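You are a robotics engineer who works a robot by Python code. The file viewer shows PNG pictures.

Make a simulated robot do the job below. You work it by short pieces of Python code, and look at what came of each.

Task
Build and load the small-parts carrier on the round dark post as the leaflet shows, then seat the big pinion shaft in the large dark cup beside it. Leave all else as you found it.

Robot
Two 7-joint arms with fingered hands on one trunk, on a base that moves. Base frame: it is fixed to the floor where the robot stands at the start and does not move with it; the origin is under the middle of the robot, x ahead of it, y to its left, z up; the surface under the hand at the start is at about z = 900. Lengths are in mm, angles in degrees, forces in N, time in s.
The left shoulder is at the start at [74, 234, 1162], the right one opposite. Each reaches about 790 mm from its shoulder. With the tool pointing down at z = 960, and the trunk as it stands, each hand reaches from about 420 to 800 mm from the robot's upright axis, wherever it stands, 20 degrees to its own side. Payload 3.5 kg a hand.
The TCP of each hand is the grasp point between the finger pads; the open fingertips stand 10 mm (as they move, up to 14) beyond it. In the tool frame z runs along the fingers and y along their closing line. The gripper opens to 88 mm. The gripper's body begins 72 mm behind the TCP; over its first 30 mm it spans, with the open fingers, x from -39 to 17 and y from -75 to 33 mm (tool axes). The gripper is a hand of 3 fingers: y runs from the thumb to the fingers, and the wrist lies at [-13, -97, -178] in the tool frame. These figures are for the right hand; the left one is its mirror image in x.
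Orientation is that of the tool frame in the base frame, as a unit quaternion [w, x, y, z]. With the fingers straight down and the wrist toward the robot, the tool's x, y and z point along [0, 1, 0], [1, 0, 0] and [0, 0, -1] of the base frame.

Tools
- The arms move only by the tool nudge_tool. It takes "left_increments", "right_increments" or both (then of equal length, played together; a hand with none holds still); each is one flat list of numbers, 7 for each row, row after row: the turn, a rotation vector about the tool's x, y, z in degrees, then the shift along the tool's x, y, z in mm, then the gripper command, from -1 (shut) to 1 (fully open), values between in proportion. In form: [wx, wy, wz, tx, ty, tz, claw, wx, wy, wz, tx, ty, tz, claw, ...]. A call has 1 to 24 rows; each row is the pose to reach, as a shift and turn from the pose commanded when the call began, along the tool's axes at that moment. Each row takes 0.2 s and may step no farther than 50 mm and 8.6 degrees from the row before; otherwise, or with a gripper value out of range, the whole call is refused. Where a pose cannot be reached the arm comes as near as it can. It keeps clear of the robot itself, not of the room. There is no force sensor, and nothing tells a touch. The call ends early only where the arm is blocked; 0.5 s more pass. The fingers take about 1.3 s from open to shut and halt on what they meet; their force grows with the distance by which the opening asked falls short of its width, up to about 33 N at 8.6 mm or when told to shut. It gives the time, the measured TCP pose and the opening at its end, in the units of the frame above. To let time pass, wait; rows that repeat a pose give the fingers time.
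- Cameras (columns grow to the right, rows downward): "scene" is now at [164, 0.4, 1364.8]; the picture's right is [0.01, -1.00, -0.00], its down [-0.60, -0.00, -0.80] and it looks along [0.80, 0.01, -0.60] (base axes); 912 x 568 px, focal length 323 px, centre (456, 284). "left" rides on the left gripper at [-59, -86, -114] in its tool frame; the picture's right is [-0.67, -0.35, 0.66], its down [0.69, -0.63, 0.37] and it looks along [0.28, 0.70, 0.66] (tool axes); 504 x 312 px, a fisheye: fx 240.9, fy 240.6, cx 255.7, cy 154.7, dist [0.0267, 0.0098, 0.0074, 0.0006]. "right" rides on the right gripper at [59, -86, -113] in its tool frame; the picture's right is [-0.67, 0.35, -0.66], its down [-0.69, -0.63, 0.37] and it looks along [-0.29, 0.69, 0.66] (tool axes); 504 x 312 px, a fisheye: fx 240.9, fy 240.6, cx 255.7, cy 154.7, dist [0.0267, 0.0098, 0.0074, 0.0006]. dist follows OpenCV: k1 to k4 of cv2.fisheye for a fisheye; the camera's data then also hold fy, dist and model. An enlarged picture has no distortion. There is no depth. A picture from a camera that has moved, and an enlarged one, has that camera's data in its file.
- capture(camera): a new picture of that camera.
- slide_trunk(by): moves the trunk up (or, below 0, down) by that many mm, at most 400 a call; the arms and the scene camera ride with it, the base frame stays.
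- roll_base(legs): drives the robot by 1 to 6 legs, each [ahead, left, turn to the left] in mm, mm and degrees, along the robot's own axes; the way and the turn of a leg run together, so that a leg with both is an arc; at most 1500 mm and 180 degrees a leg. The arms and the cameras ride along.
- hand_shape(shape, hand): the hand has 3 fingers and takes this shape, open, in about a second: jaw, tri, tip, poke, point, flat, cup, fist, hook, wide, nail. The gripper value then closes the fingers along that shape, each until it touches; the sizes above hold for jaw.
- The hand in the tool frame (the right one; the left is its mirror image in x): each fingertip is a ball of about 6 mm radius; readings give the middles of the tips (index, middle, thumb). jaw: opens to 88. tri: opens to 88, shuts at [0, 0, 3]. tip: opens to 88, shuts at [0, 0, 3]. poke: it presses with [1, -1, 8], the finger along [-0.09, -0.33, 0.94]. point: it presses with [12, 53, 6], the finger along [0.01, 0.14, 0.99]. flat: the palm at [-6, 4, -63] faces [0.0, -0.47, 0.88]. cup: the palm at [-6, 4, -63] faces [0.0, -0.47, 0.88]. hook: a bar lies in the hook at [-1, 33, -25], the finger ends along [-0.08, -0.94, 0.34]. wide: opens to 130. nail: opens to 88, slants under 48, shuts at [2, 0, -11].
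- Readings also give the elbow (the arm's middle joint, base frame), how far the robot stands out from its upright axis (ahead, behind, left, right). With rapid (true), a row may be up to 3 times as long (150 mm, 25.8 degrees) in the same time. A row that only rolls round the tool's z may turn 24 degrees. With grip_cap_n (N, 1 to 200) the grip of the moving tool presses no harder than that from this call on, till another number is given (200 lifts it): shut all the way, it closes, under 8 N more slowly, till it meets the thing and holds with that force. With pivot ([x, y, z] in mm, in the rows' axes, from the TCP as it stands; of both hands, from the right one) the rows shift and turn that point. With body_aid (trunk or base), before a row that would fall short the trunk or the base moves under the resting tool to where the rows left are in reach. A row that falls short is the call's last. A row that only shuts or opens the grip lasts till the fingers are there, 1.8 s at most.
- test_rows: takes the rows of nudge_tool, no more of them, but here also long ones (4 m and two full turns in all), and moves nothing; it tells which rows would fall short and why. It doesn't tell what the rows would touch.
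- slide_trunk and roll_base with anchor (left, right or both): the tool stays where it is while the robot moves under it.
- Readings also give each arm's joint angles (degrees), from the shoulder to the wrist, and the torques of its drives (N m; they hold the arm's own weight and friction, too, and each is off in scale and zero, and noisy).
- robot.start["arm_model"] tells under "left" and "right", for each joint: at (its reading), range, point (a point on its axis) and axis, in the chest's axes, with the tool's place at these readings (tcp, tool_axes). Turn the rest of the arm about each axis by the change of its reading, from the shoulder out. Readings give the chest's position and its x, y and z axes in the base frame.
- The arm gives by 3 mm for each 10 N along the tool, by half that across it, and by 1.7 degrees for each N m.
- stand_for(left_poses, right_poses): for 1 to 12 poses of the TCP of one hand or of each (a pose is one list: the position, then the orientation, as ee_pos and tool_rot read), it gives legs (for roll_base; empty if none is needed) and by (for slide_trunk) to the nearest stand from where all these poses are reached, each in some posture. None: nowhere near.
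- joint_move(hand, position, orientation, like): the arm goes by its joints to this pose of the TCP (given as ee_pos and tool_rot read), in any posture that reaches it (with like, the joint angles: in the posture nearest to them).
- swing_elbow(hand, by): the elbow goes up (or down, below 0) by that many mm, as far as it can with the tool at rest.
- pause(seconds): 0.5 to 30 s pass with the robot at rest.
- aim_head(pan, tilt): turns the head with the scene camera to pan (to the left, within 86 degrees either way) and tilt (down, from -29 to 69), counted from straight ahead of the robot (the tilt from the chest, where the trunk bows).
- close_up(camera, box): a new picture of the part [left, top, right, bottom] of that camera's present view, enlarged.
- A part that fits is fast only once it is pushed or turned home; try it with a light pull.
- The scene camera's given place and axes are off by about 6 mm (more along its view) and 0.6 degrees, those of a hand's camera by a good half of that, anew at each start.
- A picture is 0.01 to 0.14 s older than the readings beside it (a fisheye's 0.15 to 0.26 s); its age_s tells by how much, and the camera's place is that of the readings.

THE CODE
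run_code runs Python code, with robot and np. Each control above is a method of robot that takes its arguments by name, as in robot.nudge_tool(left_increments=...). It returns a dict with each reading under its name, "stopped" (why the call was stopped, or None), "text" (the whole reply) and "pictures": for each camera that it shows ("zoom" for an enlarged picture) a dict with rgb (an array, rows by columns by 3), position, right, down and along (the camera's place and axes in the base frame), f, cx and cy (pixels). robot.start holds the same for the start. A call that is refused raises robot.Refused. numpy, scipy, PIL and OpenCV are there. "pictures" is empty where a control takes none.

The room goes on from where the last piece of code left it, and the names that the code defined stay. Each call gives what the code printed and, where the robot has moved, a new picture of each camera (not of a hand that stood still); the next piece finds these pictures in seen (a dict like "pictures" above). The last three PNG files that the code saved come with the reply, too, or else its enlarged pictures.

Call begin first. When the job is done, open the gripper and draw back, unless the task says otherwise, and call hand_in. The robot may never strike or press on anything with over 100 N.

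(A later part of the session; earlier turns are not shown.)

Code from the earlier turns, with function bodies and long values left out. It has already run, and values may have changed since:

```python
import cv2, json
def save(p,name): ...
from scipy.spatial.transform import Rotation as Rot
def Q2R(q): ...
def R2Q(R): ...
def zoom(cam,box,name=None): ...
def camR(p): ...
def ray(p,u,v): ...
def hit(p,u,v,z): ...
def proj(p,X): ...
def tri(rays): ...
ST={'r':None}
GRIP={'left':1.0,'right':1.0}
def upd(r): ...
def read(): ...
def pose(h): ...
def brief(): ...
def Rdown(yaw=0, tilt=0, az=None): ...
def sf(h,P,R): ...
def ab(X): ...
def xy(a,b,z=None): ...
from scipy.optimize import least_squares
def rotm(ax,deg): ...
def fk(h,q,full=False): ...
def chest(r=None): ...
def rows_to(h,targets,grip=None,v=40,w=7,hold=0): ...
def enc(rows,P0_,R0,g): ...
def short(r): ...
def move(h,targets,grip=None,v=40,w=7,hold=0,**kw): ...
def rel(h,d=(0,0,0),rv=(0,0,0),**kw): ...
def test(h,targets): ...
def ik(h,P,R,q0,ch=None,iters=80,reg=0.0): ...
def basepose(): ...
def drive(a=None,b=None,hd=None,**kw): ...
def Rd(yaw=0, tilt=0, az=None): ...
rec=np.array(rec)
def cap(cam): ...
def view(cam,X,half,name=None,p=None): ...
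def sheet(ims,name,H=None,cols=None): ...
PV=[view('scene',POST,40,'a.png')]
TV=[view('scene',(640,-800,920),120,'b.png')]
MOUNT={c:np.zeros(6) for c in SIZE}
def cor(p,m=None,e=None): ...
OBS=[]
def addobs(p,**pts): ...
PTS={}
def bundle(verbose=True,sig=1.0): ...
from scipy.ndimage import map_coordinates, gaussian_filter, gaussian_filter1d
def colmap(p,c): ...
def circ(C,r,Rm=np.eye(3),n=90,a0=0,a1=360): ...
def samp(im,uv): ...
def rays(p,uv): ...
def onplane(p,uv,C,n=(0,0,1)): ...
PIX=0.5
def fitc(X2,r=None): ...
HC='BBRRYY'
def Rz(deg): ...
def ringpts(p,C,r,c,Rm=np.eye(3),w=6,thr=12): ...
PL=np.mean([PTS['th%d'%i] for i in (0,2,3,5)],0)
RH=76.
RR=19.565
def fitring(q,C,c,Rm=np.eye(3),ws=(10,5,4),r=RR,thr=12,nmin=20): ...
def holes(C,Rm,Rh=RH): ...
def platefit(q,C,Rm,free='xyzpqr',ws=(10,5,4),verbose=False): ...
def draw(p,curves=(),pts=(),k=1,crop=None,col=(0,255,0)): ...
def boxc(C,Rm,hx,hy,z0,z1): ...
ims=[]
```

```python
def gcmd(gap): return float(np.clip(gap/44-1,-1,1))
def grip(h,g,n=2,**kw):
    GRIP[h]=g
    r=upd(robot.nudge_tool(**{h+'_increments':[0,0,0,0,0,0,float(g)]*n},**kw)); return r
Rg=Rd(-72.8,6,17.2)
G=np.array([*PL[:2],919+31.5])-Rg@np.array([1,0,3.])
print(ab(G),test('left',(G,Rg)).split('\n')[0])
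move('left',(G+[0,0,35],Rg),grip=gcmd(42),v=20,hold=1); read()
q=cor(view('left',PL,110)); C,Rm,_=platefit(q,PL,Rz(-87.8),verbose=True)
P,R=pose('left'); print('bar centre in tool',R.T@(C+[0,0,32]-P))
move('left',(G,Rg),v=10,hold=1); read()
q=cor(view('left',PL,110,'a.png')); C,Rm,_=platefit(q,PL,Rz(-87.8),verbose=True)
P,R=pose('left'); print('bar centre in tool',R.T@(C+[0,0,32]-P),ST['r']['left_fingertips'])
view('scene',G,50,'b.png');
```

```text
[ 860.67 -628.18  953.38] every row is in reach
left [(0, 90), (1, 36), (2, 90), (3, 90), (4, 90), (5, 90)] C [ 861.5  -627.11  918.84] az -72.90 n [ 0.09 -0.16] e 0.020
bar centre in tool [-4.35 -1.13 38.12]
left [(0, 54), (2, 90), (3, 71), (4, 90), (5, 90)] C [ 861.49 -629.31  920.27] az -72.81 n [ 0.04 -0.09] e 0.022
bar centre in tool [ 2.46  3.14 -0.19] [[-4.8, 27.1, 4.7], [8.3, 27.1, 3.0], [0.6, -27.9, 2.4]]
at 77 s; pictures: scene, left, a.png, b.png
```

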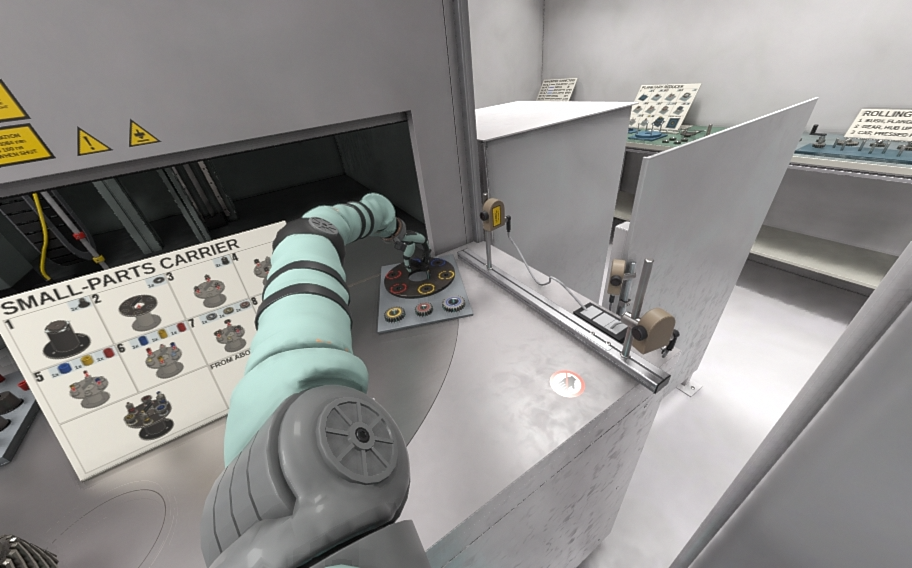

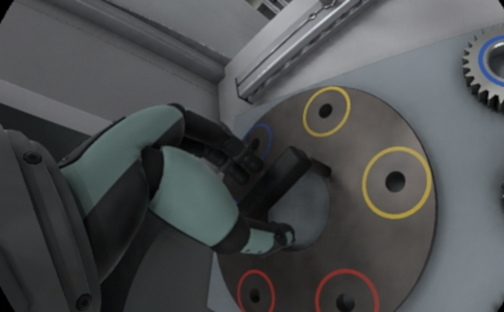

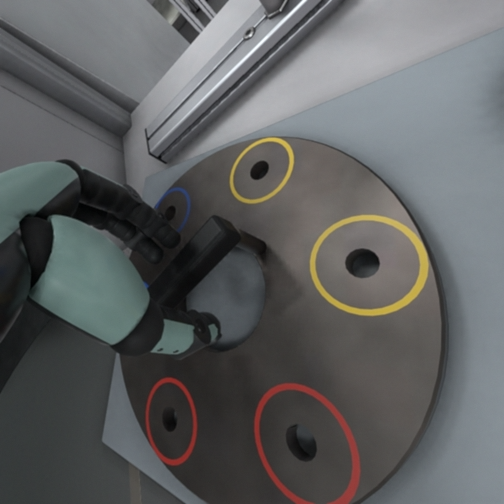

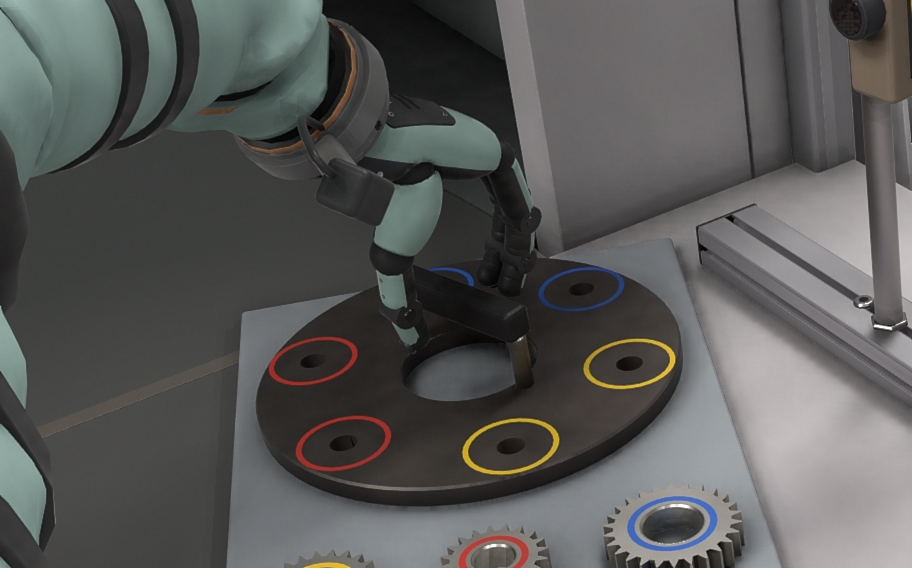

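```python
CT={'left':[],'right':[]}
def addct(p):
    h=p['cam']; r=p['st']; P=np.array(r[h+'_ee_pos']); R=Q2R(r[h+'_tool_rot'])
    CT[h].append((R.T@(p['position']-P),R.T@camR(p)))
for p in PV+TV:
    if p['cam']=='left': addct(p)
for row in rec:
    pass
def camtool(h):
    t=np.mean([c[0] for c in CT[h]],0); U,_,Vt=np.linalg.svd(np.mean([c[1] for c in CT[h]],0)); return t,U@Vt
_view=view
def view(cam,X,half,name=None,p=None):
    z=_view(cam,X,half,name,p)
    if cam!='scene': addct(z)
    return z
def totool(q,X=None,Rm=None):
    """world point as measured with corrected picture q -> tool frame, free of reading noise"""
    h=q['cam']; t,Rc=camtool(h); m=MOUNT[h]
    t2=t+Rc@m[:3]; R2=Rc@Rot.from_rotvec(np.radians(m[3:])).as_matrix()
    Rw=R2@camR(q).T
    return t2+Rw@(np.array(X)-q['position']),Rw
print(np.array([c[0] for c in CT['left']]).std(0),camtool('left'))
print(totool(q,C+[0,0,32])[0])
d,Rw=totool(q,C+[0,0,32]); e=d-np.array([1,0,2.3])
P,R=pose('left'); rel('left',R@e,hold=1); read()
q=cor(view('left',PL,110)); C,Rm,_=platefit(q,PL,Rz(-87.8),verbose=True); print(totool(q,C+[0,0,32])[0])
grip('left',-1); r=read(); print(r['left_finger_gap'],r['left_fingertips'],r['left_joint torques'])
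q=cor(view('left',PL,110,'a.png')); C,Rm,_=platefit(q,PL,Rz(-87.8),verbose=True); print(totool(q,C+[0,0,32])[0])
view('scene',G,50,'b.png');
```

```text
[0.59 0.73 0.83] (array([ -58.64,  -85.68, -114.52]), array([[-0.67,  0.69,  0.28],
       [-0.35, -0.63,  0.69],
       [ 0.66,  0.37,  0.66]]))
[2.67 1.69 1.36]
left [(0, 56), (2, 90), (3, 69), (4, 90), (5, 90)] C [ 859.38 -628.87  919.73] az -72.89 n [ 0.07 -0.13] e 0.021
[ 0.79 -0.45  2.94]
2.8 [[-5.2, 3.4, 2.5], [12.1, 7.0, 3.2], [0.0, -9.3, 1.6]] [4.48, 9.37, 2.56, -2.09, 0.11, 0.02, 0.06]
left [(0, 68), (2, 90), (3, 69), (4, 90), (5, 90)] C [ 860.69 -628.95  918.58] az -73.06 n [ 0.18 -0.08] e 0.021
[ 0.52 -0.77  2.7 ]
at 80 s; pictures: scene, left, a.png, b.png
```

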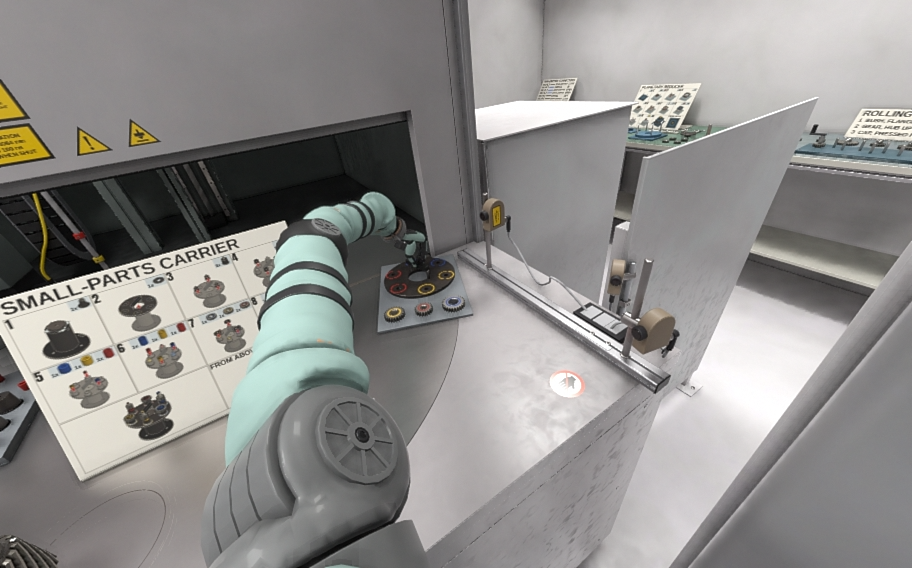

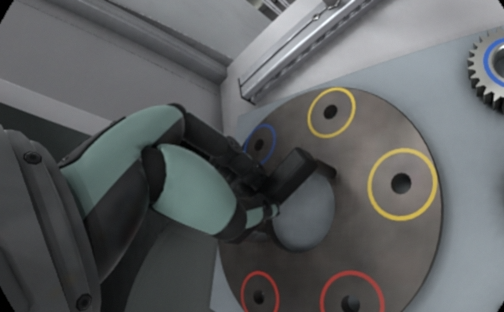

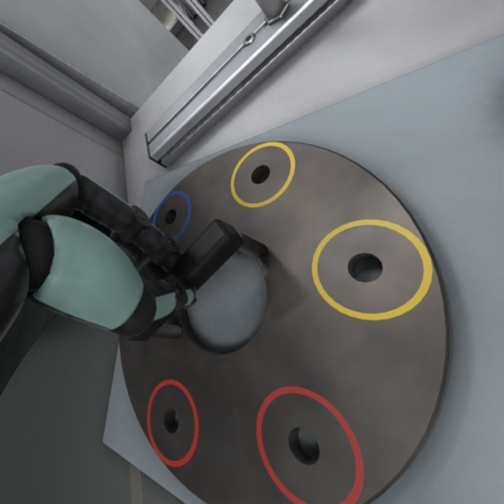

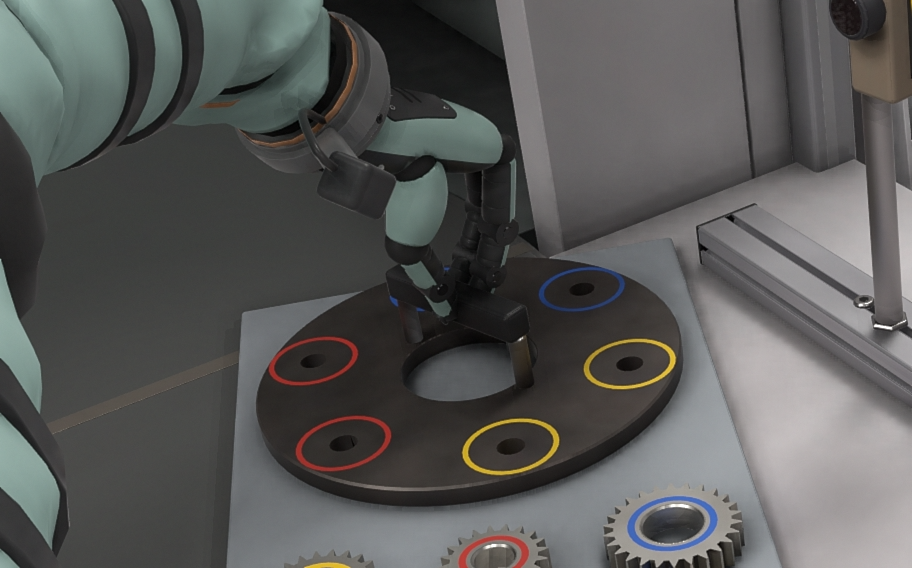

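```python
def tipsw(h,r=None):
    r=r or ST['r']; return np.array(r[h+'_ee_pos'])+np.array(r[h+'_fingertips'])@Q2R(r[h+'_tool_rot']).T
def ball(p,X,r=6):
    d=X-p['position']; d/=np.linalg.norm(d); u=np.cross(d,[0,0,1]); u/=np.linalg.norm(u)
    return circ(X,r,np.c_[u,np.cross(d,u),d],n=30,a1=359.9)
qa=cor(view('left',G,25)); qb=cor(view('scene',G,20))
cur=lambda q:[ball(q,X) for X in tipsw('left')]+boxc(C,Rm,6,40,26,38)
sheet([np.clip(qa['rgb']*2.0,0,255),draw(dict(qa,rgb=np.clip(qa['rgb']*2.0,0,255)),cur(qa))],'a.png')
qb2=dict(qb,rgb=np.clip(qb['rgb']*2.0,0,255))
sheet([draw(qb2,k=3,crop=(356,200,556,360)),draw(qb2,cur(qb),k=3,crop=(356,200,556,360))],'b.png')
```

```text
at 80 s; pictures: a.png, b.png
```

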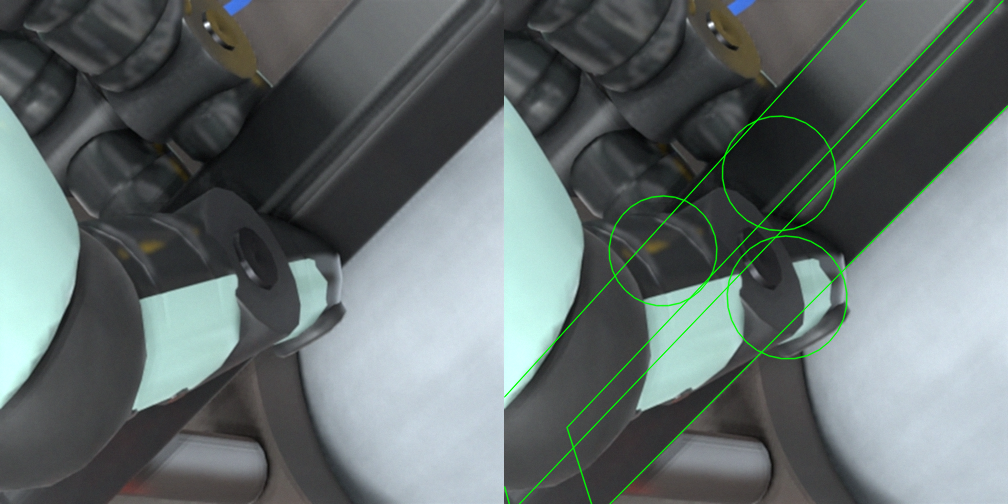

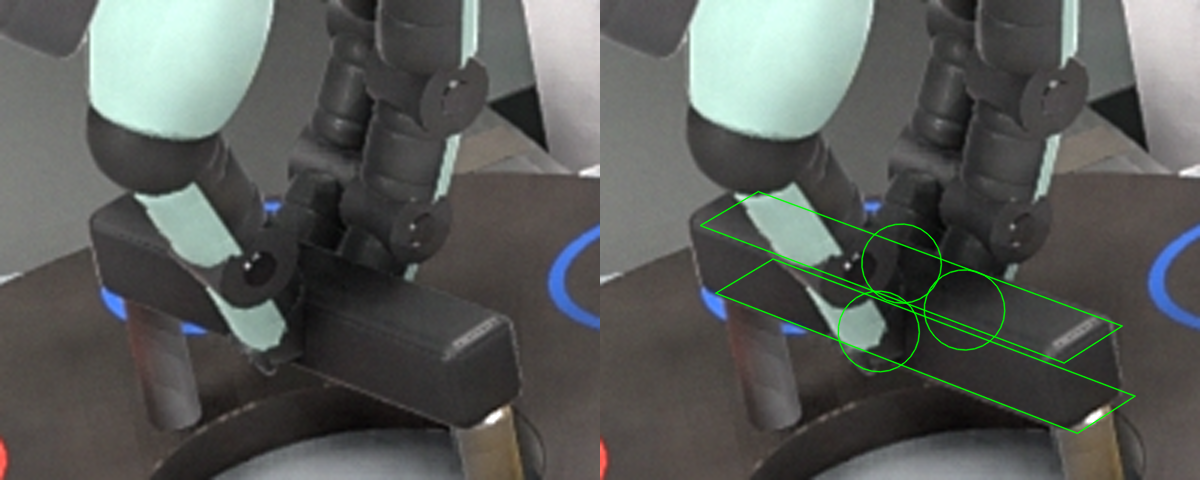

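```python
rel('left',(0,0,12),v=3,hold=2); r=read(); print(r['left_finger_gap'],r['left_fingertips'],r['left_joint torques'],ab(r['left_ee_pos']))
q=cor(view('left',PL,110,'a.png'))
for dz in (0,6,12):
    try:
        C,Rm,_=platefit(q,PL+[0,0,dz],Rz(-87.8),verbose=True); print(totool(q,C+Rm@[0,0,32])[0])
    except Exception as e: print(e)
view('scene',G,50,'b.png');
```

```text
2.0 [[-5.5, 5.0, 3.6], [11.0, 5.8, 2.2], [-1.4, -8.2, 0.8]] [7.29, 12.71, 3.97, -2.7, 0.4, 0.73, 0.1] [ 861.85 -628.55  964.8 ]
left [(0, 42), (2, 69), (3, 49), (4, 58), (5, 90)] C [ 857.78 -624.82  929.17] az -64.37 n [ 3.47 -3.88] e 0.017
[-0.89 -1.12  4.12]
left [(0, 36), (3, 67), (5, 90)] C [ 857.75 -624.81  929.24] az -64.35 n [ 3.45 -3.94] e 0.021
[-0.93 -1.11  4.04]
left [(4, 90), (5, 61)] C [ 857.76 -624.79  929.27] az -64.39 n [ 3.51 -3.98] e 0.017
[-0.89 -1.1   4.02]
at 83 s; pictures: scene, left, a.png, b.png
```

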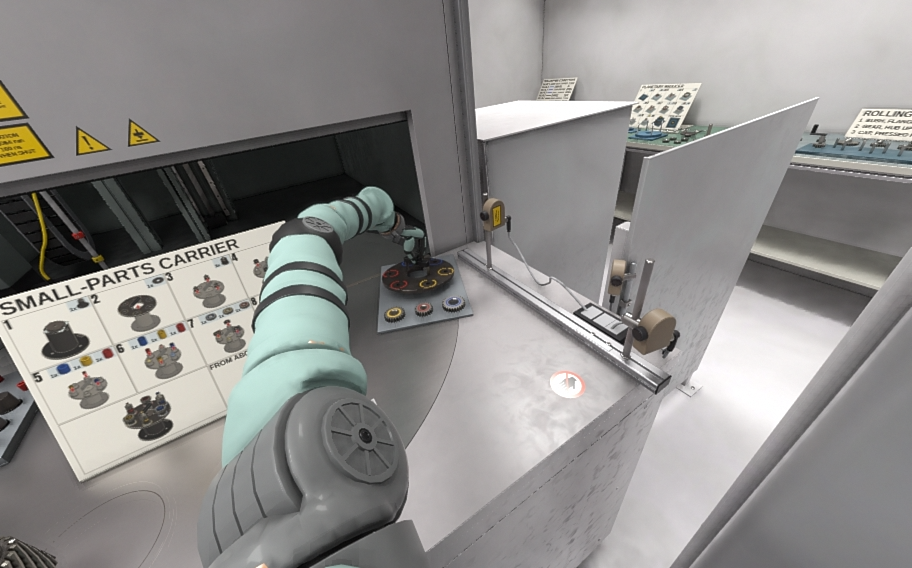

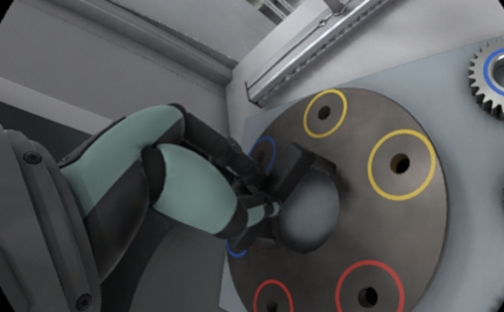

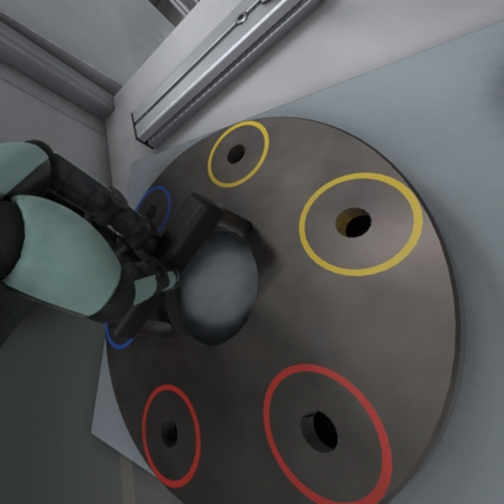

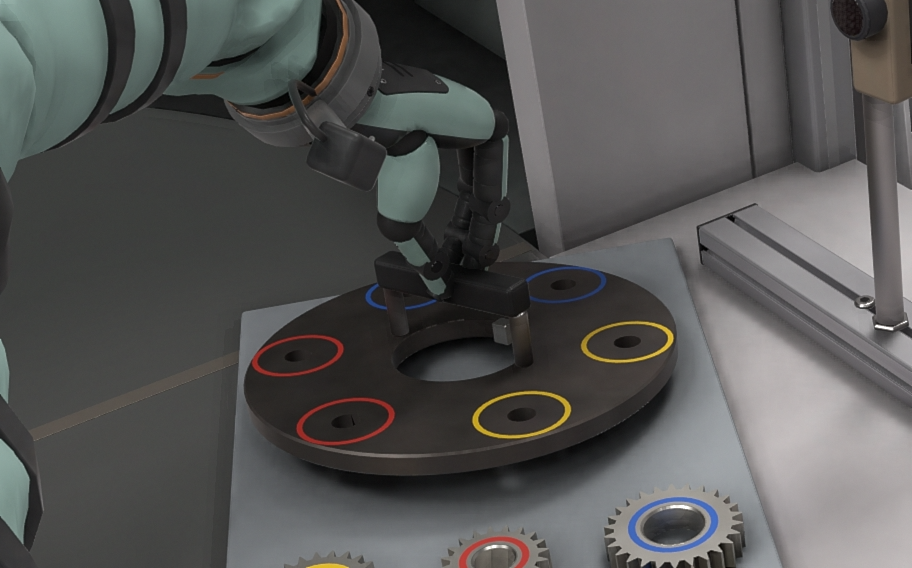

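```python
def plate_in_hand(Ct,Rt,name=None,verbose=True):
    P,R=pose('left'); C0=P+R@Ct; R0=R@Rt
    q=cor(view('left',C0,110,name))
    C,Rm,g=platefit(q,C0,R0); C,Rm,g=platefit(q,C,Rm,verbose=verbose)
    Ct,Rw=totool(q,C)
    if verbose: print('  in tool: bar',Ct+Rw@Rm@[0,0,32],'gap',ST['r']['left_finger_gap'])
    return C,Rm,Ct,Rw@Rm
Ct,Rw=totool(q,C); Rt=Rw@Rm
rel('left',(0,0,10),v=3,hold=2); read(); C,Rm,Ct,Rt=plate_in_hand(Ct,Rt)
upd(robot.pause(seconds=3)); C,Rm,Ct,Rt=plate_in_hand(Ct,Rt)
print(ST['r']['left_fingertips'])
qa=cor(view('left',pose('left')[0],25)); qb=cor(view('scene',pose('left')[0],20))
cur=lambda q:[ball(q,X) for X in tipsw('left')]+boxc(C,Rm,6,40,26,38)
br=lambda q,k=2.0:dict(q,rgb=np.clip(q['rgb']*k,0,255))
sheet([br(qa),draw(br(qa),cur(qa))],'a.png')
sheet([draw(br(qb),k=3,crop=(356,200,556,360)),draw(br(qb),cur(qb),k=3,crop=(356,200,556,360))],'b.png')
```

```text
Traceback (most recent call last):
  File "code37", line 10, in <module>
    rel('left',(0,0,10),v=3,hold=2); read(); C,Rm,Ct,Rt=plate_in_hand(Ct,Rt)
                                                        ~~~~~~~~~~~~~^^^^^^^
  File "code37", line 5, in plate_in_hand
    C,Rm,g=platefit(q,C0,R0); C,Rm,g=platefit(q,C,Rm,verbose=verbose)
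           ~~~~~~~~^^^^^^^^^
  File "code32", line 20, in platefit
    s=least_squares(f,np.zeros(len(free)),loss='soft_l1',f_scale=0.1); C2,R2=mk(s.x)
  File "code32", line 19, in f
    return np.concatenate([np.linalg.norm(onplane(q,uv,C2,R2[:,2])-Hs[i],axis=1)-RR for i,uv in good])
           ~~~~~~~~~~~~~~^^^^^^^^^^^^^^^^^^^^^^^^^^^^^^^^^^^^^^^^^^^^^^^^^^^^^^^^^^^^^^^^^^^^^^^^^^^^^
ValueError: need at least one array to concatenate
at 85 s; pictures: scene, left, 240_zoom.png
```

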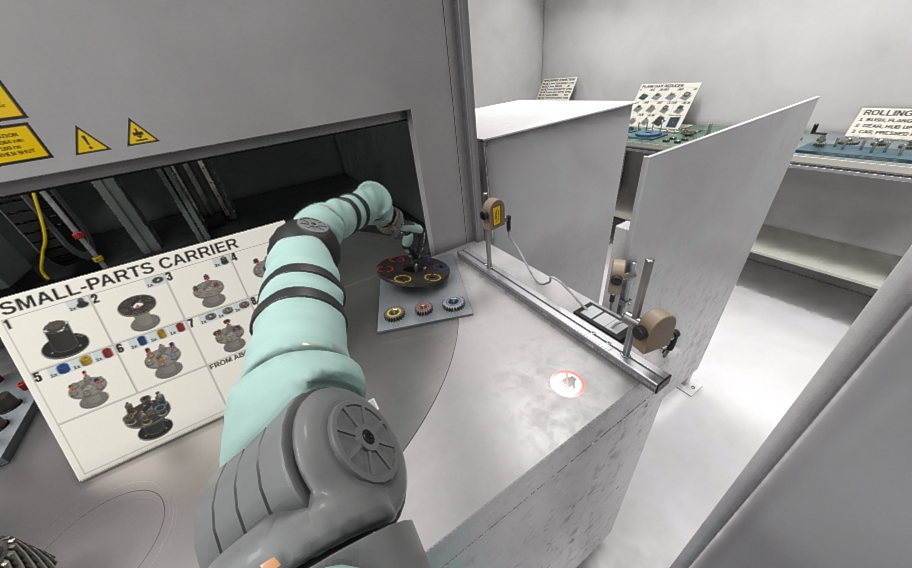

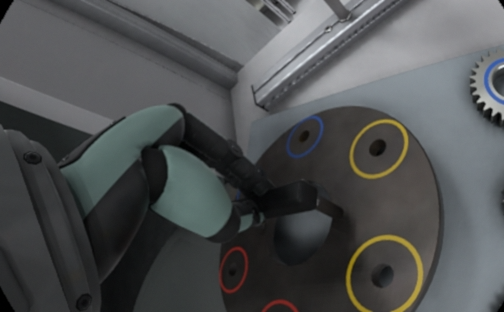

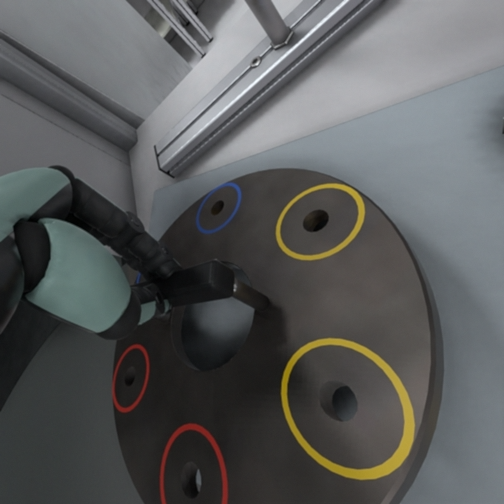

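```python
r=read(); print(r['left_finger_gap'],r['left_fingertips'],r['left_joint torques'],ab(r['left_ee_pos']))
q=cor(view('left',PL+[0,0,20],110))
def platepnp(q,d):
    X=np.array([holes(np.zeros(3),np.eye(3))[i] for i in d]); uv=np.array(list(d.values()),float)
    K=np.array([[q['f'],0,q['cx']],[0,q['f'],q['cy']],[0,0,1]])
    ok,rv,tv=cv2.solvePnP(X,uv,K,None,flags=cv2.SOLVEPNP_IPPE)
    return q['position']+camR(q)@tv[:,0],camR(q)@cv2.Rodrigues(rv)[0]
C,Rm=platepnp(q,{0:(217,207),5:(316,220),4:(339,402),3:(191,479),2:(130,376)})
C,Rm,_=platefit(q,C,Rm,verbose=True); print(totool(q,C+Rm@[0,0,32])[0])
qa=cor(view('left',pose('left')[0],25)); qb=cor(view('scene',pose('left')[0],20))
cur=lambda q:[ball(q,X) for X in tipsw('left')]+boxc(C,Rm,6,40,26,38)
br=lambda q,k=2.0:dict(q,rgb=np.clip(q['rgb']*k,0,255))
sheet([br(qa),draw(br(qa),cur(qa))],'a.png')
sheet([draw(br(qb),k=3,crop=(356,200,556,360)),draw(br(qb),cur(qb),k=3,crop=(356,200,556,360))],'b.png'); save(qb,'c.png')
```

```text
2.5 [[-4.5, 0.9, 2.9], [8.3, 10.4, 2.8], [7.6, -7.5, 0.3]] [7.46, 13.4, 3.96, -2.27, 0.3, 0.71, 0.06] [ 862.32 -629.15  974.1 ]
left [(0, 90), (2, 90), (3, 51), (4, 90), (5, 90)] C [ 867.63 -617.81  939.58] az -100.94 n [ -0.05 -13.32] e 0.024
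[ 5.93 -1.04  3.72]
at 85 s; pictures: scene, a.png, b.png, c.png
```

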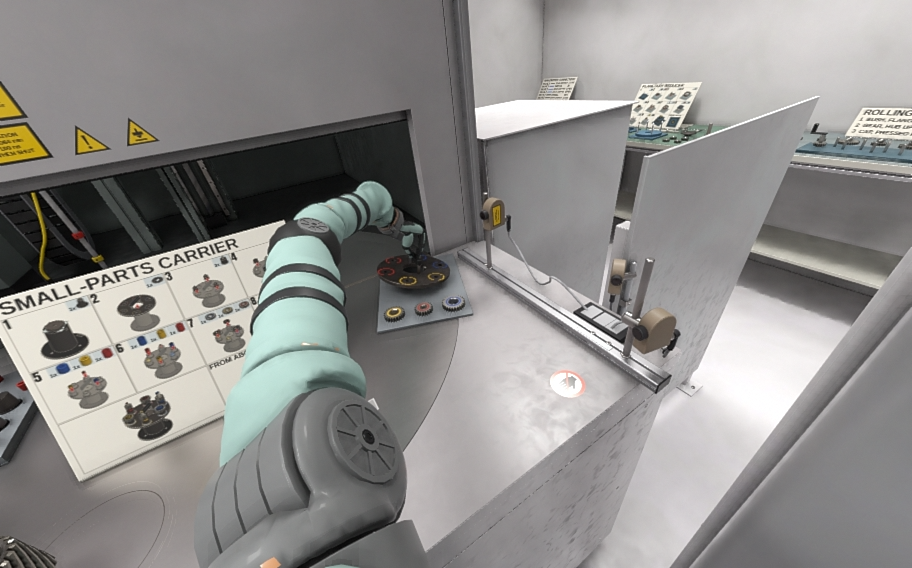

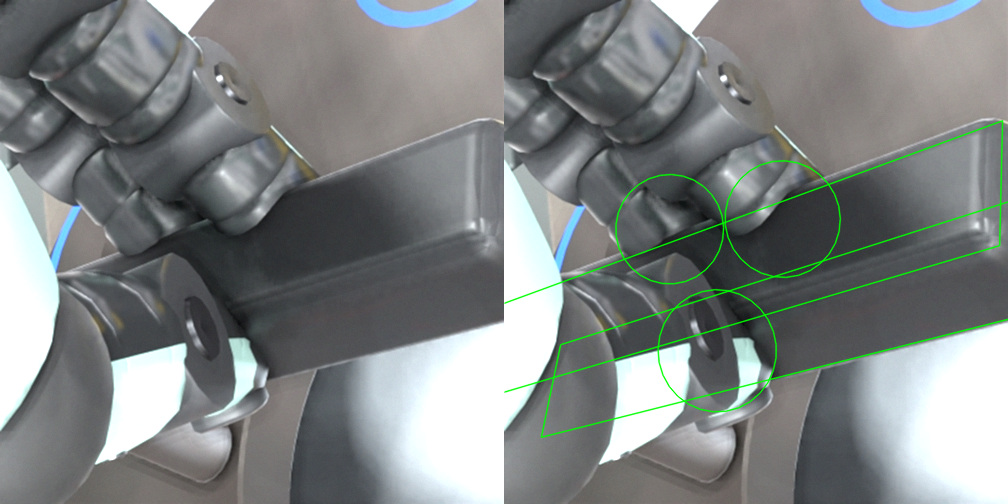

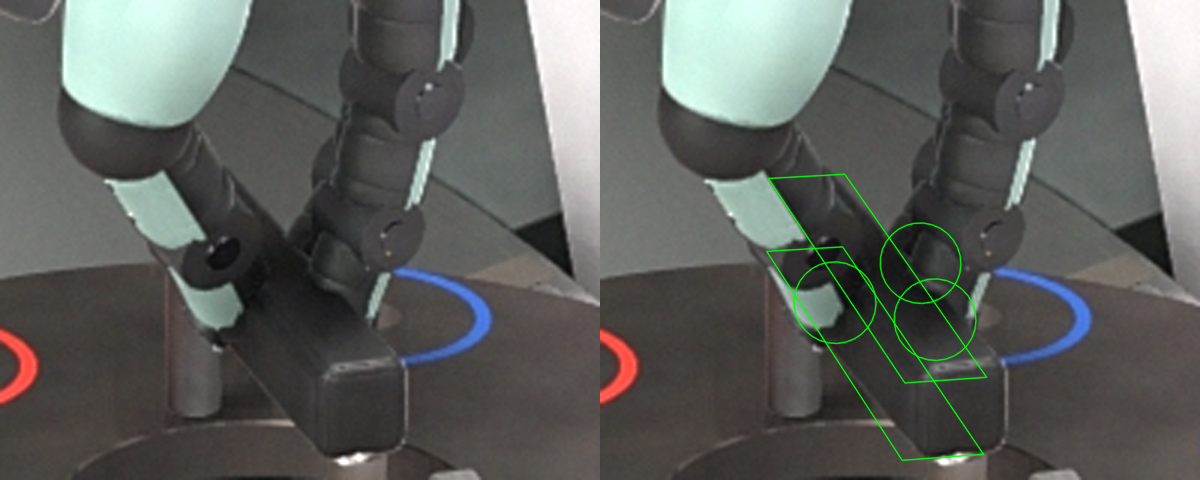

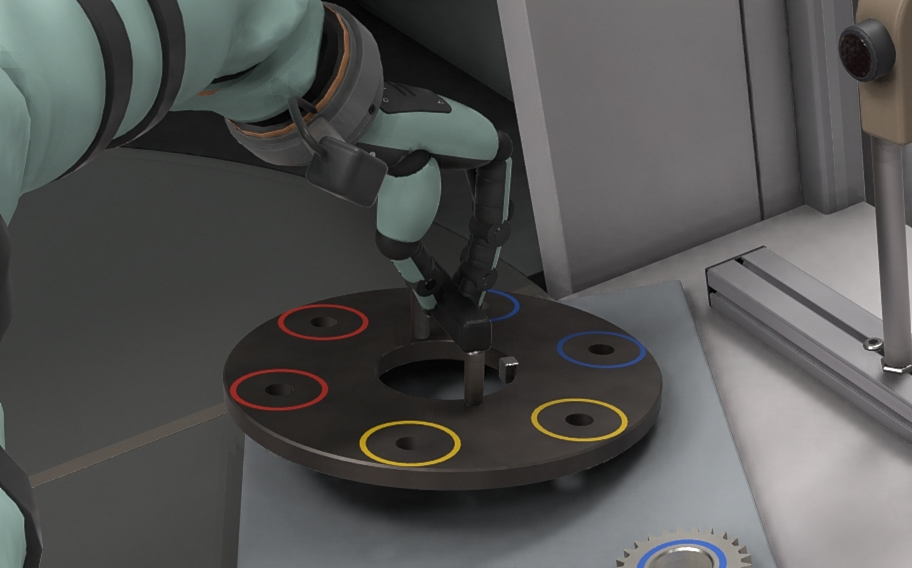

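```python
P,R=pose('left')
move('left',[(P+[0,0,-10],R),(P+[0,0,-17],Rz(20)@R),(P+[0,0,-21],Rz(25)@R)],v=2,w=3,hold=2)
grip('left',gcmd(30)); r=read(); print(r['left_finger_gap'],r['left_fingertips'],ab(r['left_ee_pos']))
def findplate(q,C,azs):
    best=None
    for az in azs:
        try: C2,R2,g=platefit(q,C,Rz(az-15),'xyr')
        except Exception: continue
        n=sum(len(u) for i,u in g)
        if best is None or n>best[0]: best=(n,C2,R2)
    return platefit(q,best[1],best[2],verbose=True)
q=cor(view('left',PL,110,'a.png')); C,Rm,_=findplate(q,PL,range(-100,-55,6)); print(totool(q,C+Rm@[0,0,32])[0])
qb=cor(view('scene',pose('left')[0],20,'b.png'))
```

```text
26.6 [[-4.9, 21.2, 2.8], [8.8, 20.8, 2.4], [-0.1, -18.1, 2.4]] [ 861.53 -626.98  954.6 ]
Traceback (most recent call last):
  File "code39", line 13, in <module>
    q=cor(view('left',PL,110,'a.png')); C,Rm,_=findplate(q,PL,range(-100,-55,6)); print(totool(q,C+Rm@[0,0,32])[0])
                                               ~~~~~~~~~^^^^^^^^^^^^^^^^^^^^^^^^
  File "code39", line 12, in findplate
    return platefit(q,best[1],best[2],verbose=True)
                      ~~~~^^^
TypeError: 'NoneType' object is not subscriptable
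at 91 s; pictures: scene, left, a.png
```

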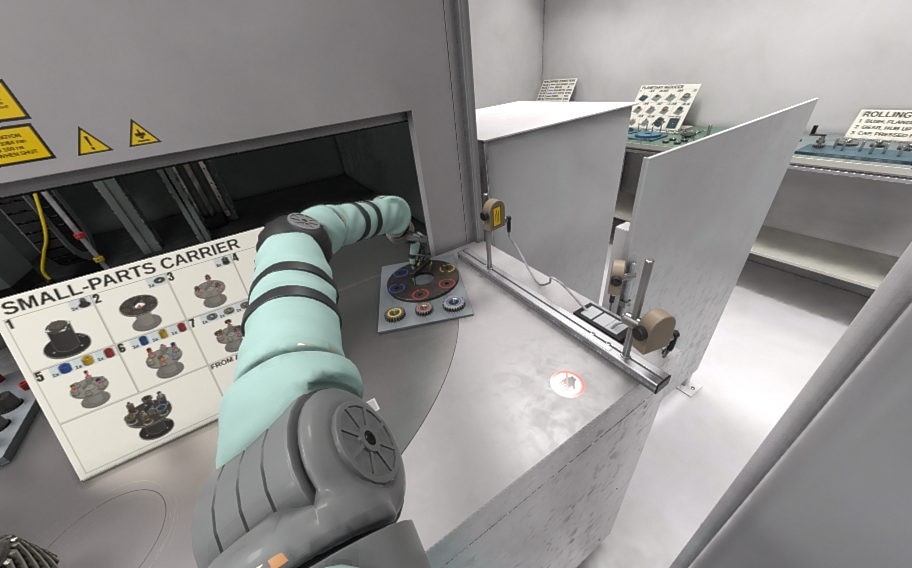

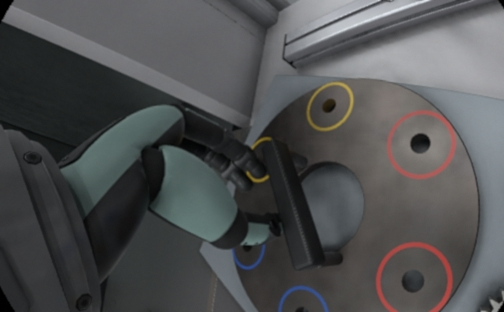

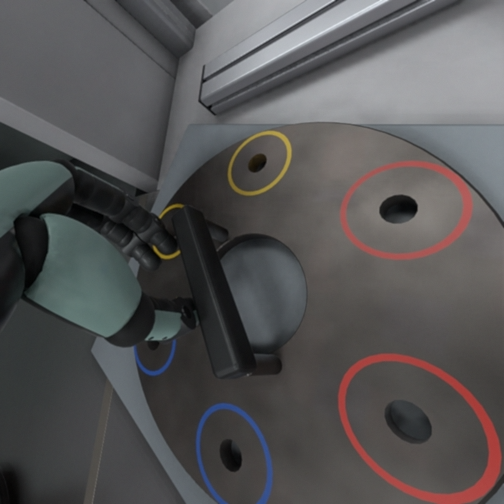

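```python
C,Rm=platepnp(q,{4:(257,162),3:(398,208),2:(408,421),1:(230,455),0:(153,347)})
C,Rm,_=platefit(q,C,Rm,verbose=True); print(totool(q,C+Rm@[0,0,32])[0])
rel('left',(0,0,40),v=10,hold=1); read()
q=cor(view('left',C,110,'a.png')); C,Rm,_=platefit(q,C,Rm,verbose=True); PL=C; PLR=Rm
qb=cor(view('scene',C,60,'b.png')); platefit(qb,C,Rm,verbose=True)
qa=cor(view('left',C+[0,0,25],50)); save(br(qa),'c.png')
```

```text
left [(0, 42), (1, 66), (2, 59), (3, 90), (4, 84), (5, 45)] C [ 841.21 -628.18  918.78] az 28.37 n [ 0.17 -0.06] e 0.019
[-15.96 -12.44   2.04]
left [(0, 57), (1, 90), (2, 90), (3, 90), (4, 90), (5, 77)] C [ 841.77 -628.54  918.9 ] az 28.39 n [ 0.22 -0.19] e 0.019
scene [(0, 90), (1, 90), (2, 90), (3, 90), (4, 90), (5, 47)] C [ 839.86 -626.51  920.38] az 28.52 n [-0.07 -0.17] e 0.017
at 94 s; pictures: scene, left, a.png, b.png, c.png
```

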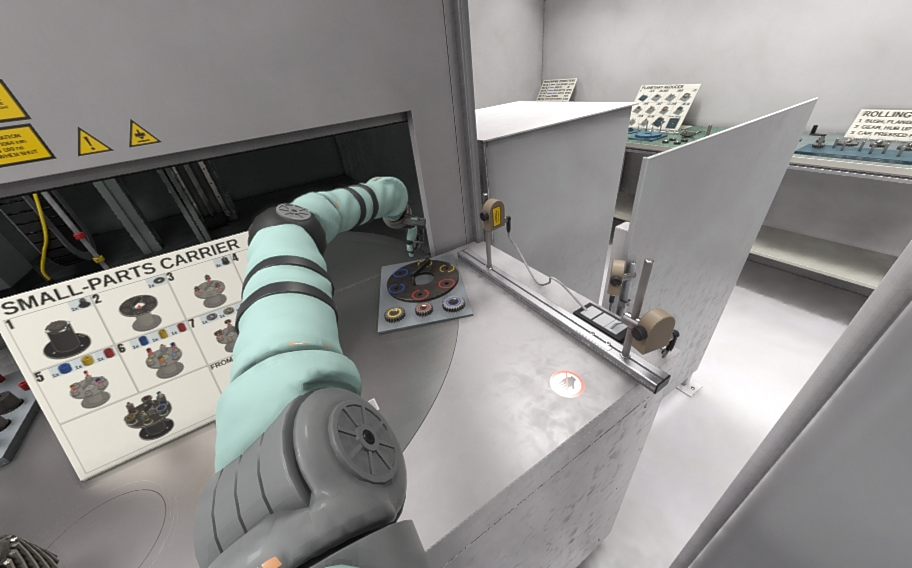

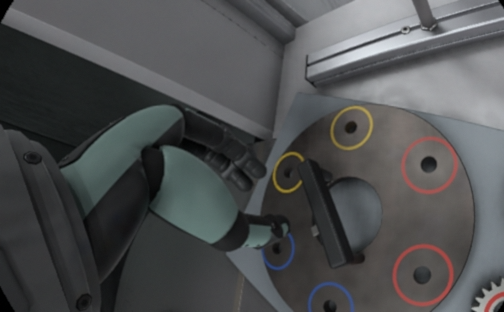

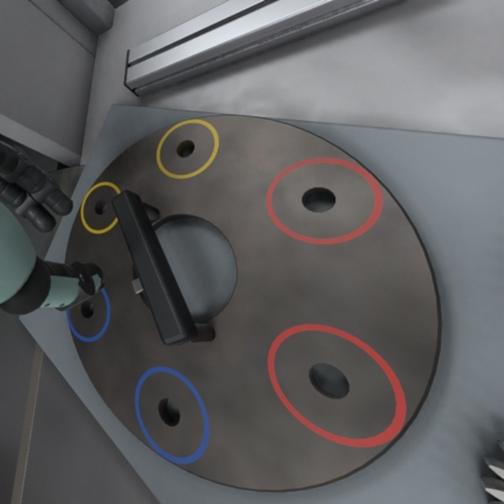

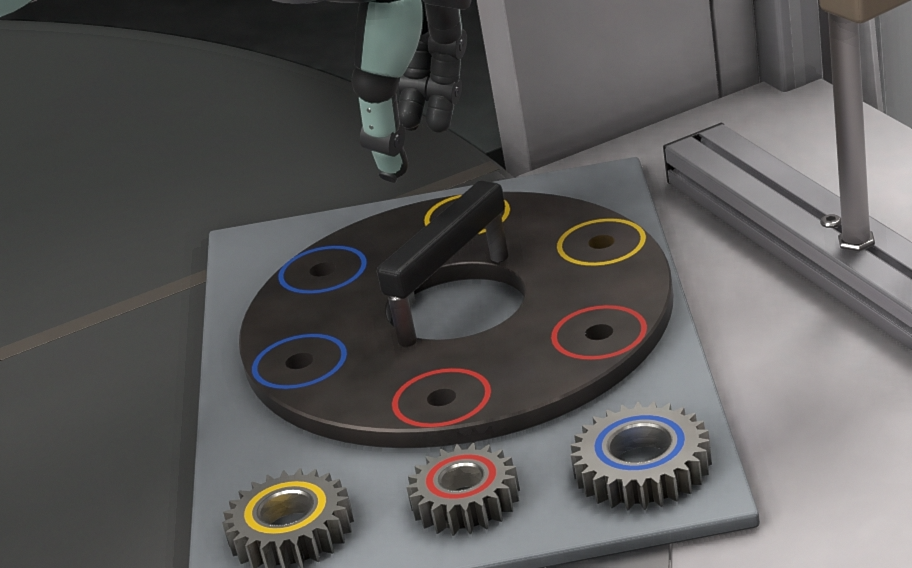

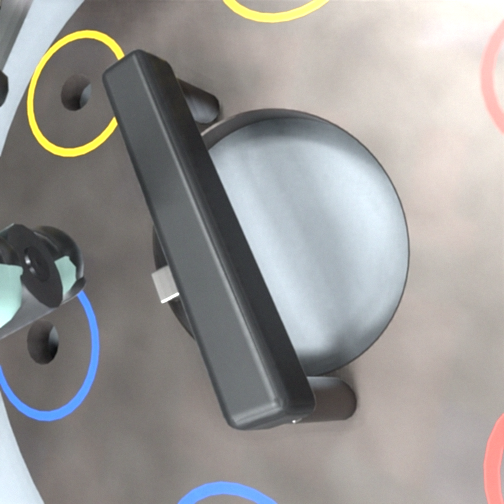

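```python
Rg=Rd(28.4)
G=PL+[0,0,32]-Rg@np.array([1.5,-0.5,2.3])
print(test('left',[(G+[0,0,40],Rg),(G,Rg)]).split('\n')[0])
ok=move('left',(G+[0,0,40],Rg),grip=gcmd(40),hold=1); read(); brief()
def servo_plate(tgt,C,Rm):
    q=cor(view('left',C,110)); C,Rm,_=platefit(q,C,Rm,verbose=True); d,Rw=totool(q,C+Rm@[0,0,32]); print('bar in tool',d)
    P,R=pose('left'); return R@(d-np.array(tgt))
if ok:
    e=servo_plate([1.5,-0.5,2.3],PL,PLR); rel('left',e,v=10,hold=1); read()
    e=servo_plate([1.5,-0.5,2.3],PL,PLR)
    if np.linalg.norm(e)>0.7: rel('left',e,hold=1); read(); servo_plate([1.5,-0.5,2.3],PL,PLR)
    for cap_ in (4,8):
        grip('left',-1,n=3,grip_cap_n=cap_); r=read(); print(cap_,r['left_finger_gap'],r['left_fingertips'],r['t']); servo_plate([0,0,0],PL,PLR)
    qa=cor(view('left',pose('left')[0],25)); qb=cor(view('scene',pose('left')[0],20))
    sheet([br(qa),draw(br(qb),k=3,crop=(356,200,556,360))],'a.png')
```

```text
every row is in reach
left [ 651.5 -826.5  992. ] [0.0, 0.619, 0.785, -0.001] gap 38.7 q [63.1, 86.0, -61.0, 37.2, 95.1, -102.8, 119.2] elb [438.2, -572.2, 1177.7]
right [-417.6 -627.1 1183.8] [-0.001, 0.991, -0.132, 0.0] gap 87.7 q [149.9, 94.0, -120.6, 114.4, -105.7, 78.2, -156.2] elb [-508.7, -260.6, 1331.3]
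base [-4.8, -245.8, -105.1] chest [-6.0, -260.9, 1155.3] [-0.2587, -0.9567, -0.1334] trunk [-232.0, 222.0] out [537.0, 248.0, 832.0, 558.0] t 96.9
left [(0, 84), (1, 28), (2, 90), (3, 90), (4, 90), (5, 90)] C [ 842.   -627.94  919.34] az 28.47 n [0.21 0.15] e 0.017
bar in tool [ 2.7   0.59 40.89]
left [(0, 57), (2, 90), (3, 68), (4, 90), (5, 90)] C [ 843.95 -627.66  919.81] az 28.43 n [0.09 0.05] e 0.022
bar in tool [ 1.39 -0.39  2.98]
4 9.0 [[-5.8, 8.4, 3.8], [9.0, 9.4, 3.9], [0.0, -13.9, 1.7]] 101.2
left [(0, 56), (2, 90), (3, 66), (4, 90), (5, 90)] C [ 843.89 -627.63  919.82] az 28.42 n [0.08 0.05] e 0.020
bar in tool [ 1.13 -0.98  2.62]
8 7.4 [[-5.8, 8.4, 3.8], [10.1, 8.8, 3.7], [-0.5, -12.6, 3.4]] 102.4
left [(0, 57), (2, 90), (3, 66), (4, 90), (5, 90)] C [ 843.86 -627.72  919.81] az 28.42 n [0.1  0.07] e 0.020
bar in tool [ 1.15 -0.78  2.73]
at 102 s; pictures: scene, left, a.png
```

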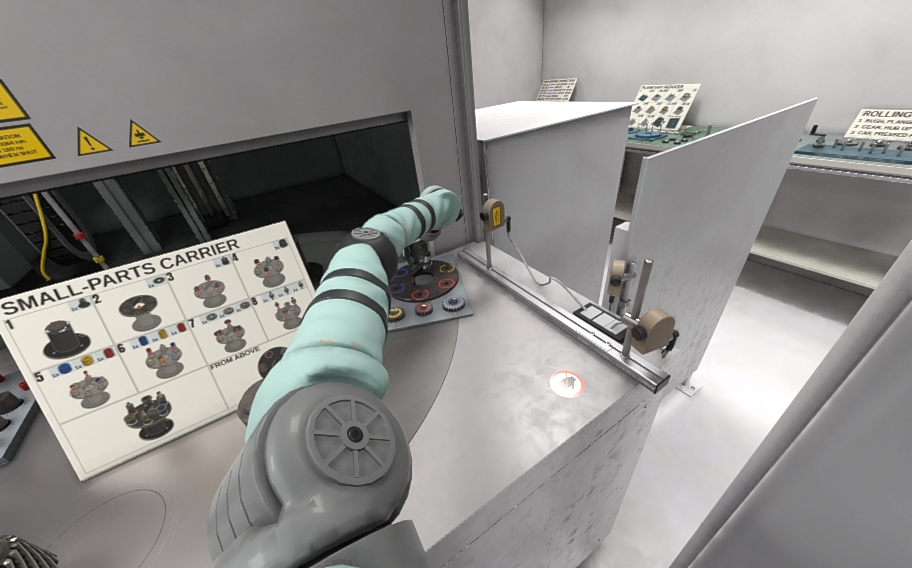

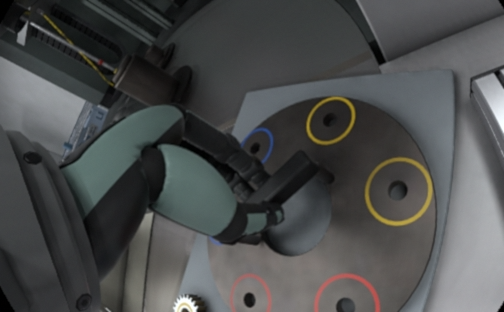

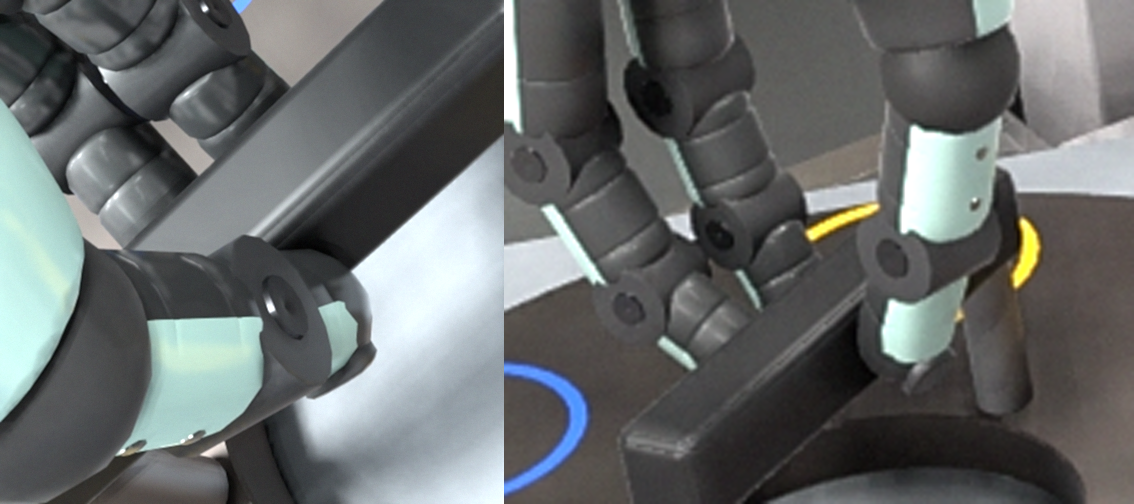

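```python
grip('left',-1,n=2,grip_cap_n=10); read()
q=cor(view('left',PL,110)); C,Rm,_=platefit(q,PL,PLR); Ct,Rw=totool(q,C); Rt=Rw@Rm
for k in range(4):
    rel('left',(0,0,3),v=1.5); r=read()
    C,Rm,Ct,Rt=plate_in_hand(Ct,Rt,'a.png'); print(r['left_fingertips'],r['left_joint torques'])
    if abs(np.degrees(np.arccos(Rm[2,2])))>4: break
```

```text
left [(0, 58), (2, 90), (3, 66), (4, 90), (5, 90)] C [ 841.4  -627.92  918.84] az 28.39 n [0.13 0.16] e 0.018
  in tool: bar [ 1.68 -0.78  4.17] gap 6.1
[[-4.1, 6.3, 2.9], [9.0, 6.6, 3.2], [-1.3, -10.1, 1.9]] [8.22, 8.82, 2.76, -0.47, -0.35, -0.15, 0.07]
left [(0, 60), (2, 90), (3, 66), (4, 90), (5, 90)] C [ 842.74 -627.92  918.66] az 28.43 n [0.21 0.14] e 0.018
  in tool: bar [ 2.07 -0.8   7.17] gap 4.6
[[-5.5, 5.5, 3.3], [9.3, 7.1, 3.8], [-0.1, -10.4, 1.8]] [8.84, 7.95, 2.69, -0.34, -0.08, -0.13, 0.05]
left [(0, 60), (2, 90), (3, 66), (4, 90), (5, 90)] C [ 843.64 -627.3   919.13] az 28.35 n [0.13 0.09] e 0.018
  in tool: bar [ 2.44 -0.68  8.31] gap 4.5
[[-6.2, 6.0, 3.2], [9.3, 7.1, 3.8], [-0.1, -10.4, 1.8]] [9.46, 9.58, 3.2, -0.26, -0.38, -0.07, 0.12]
left [(0, 64), (2, 90), (3, 66), (4, 90), (5, 90)] C [ 843.75 -628.58  919.47] az 28.38 n [0.05 0.12] e 0.017
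  in tool: bar [ 2.02 -1.72 13.35] gap 3.8
[[-4.3, 2.9, 2.6], [8.2, 6.6, 2.8], [-0.9, -8.0, 2.0]] [9.51, 8.27, 3.0, -0.27, -0.26, -0.1, 0.04]
at 109 s; pictures: scene, left, a.png
```

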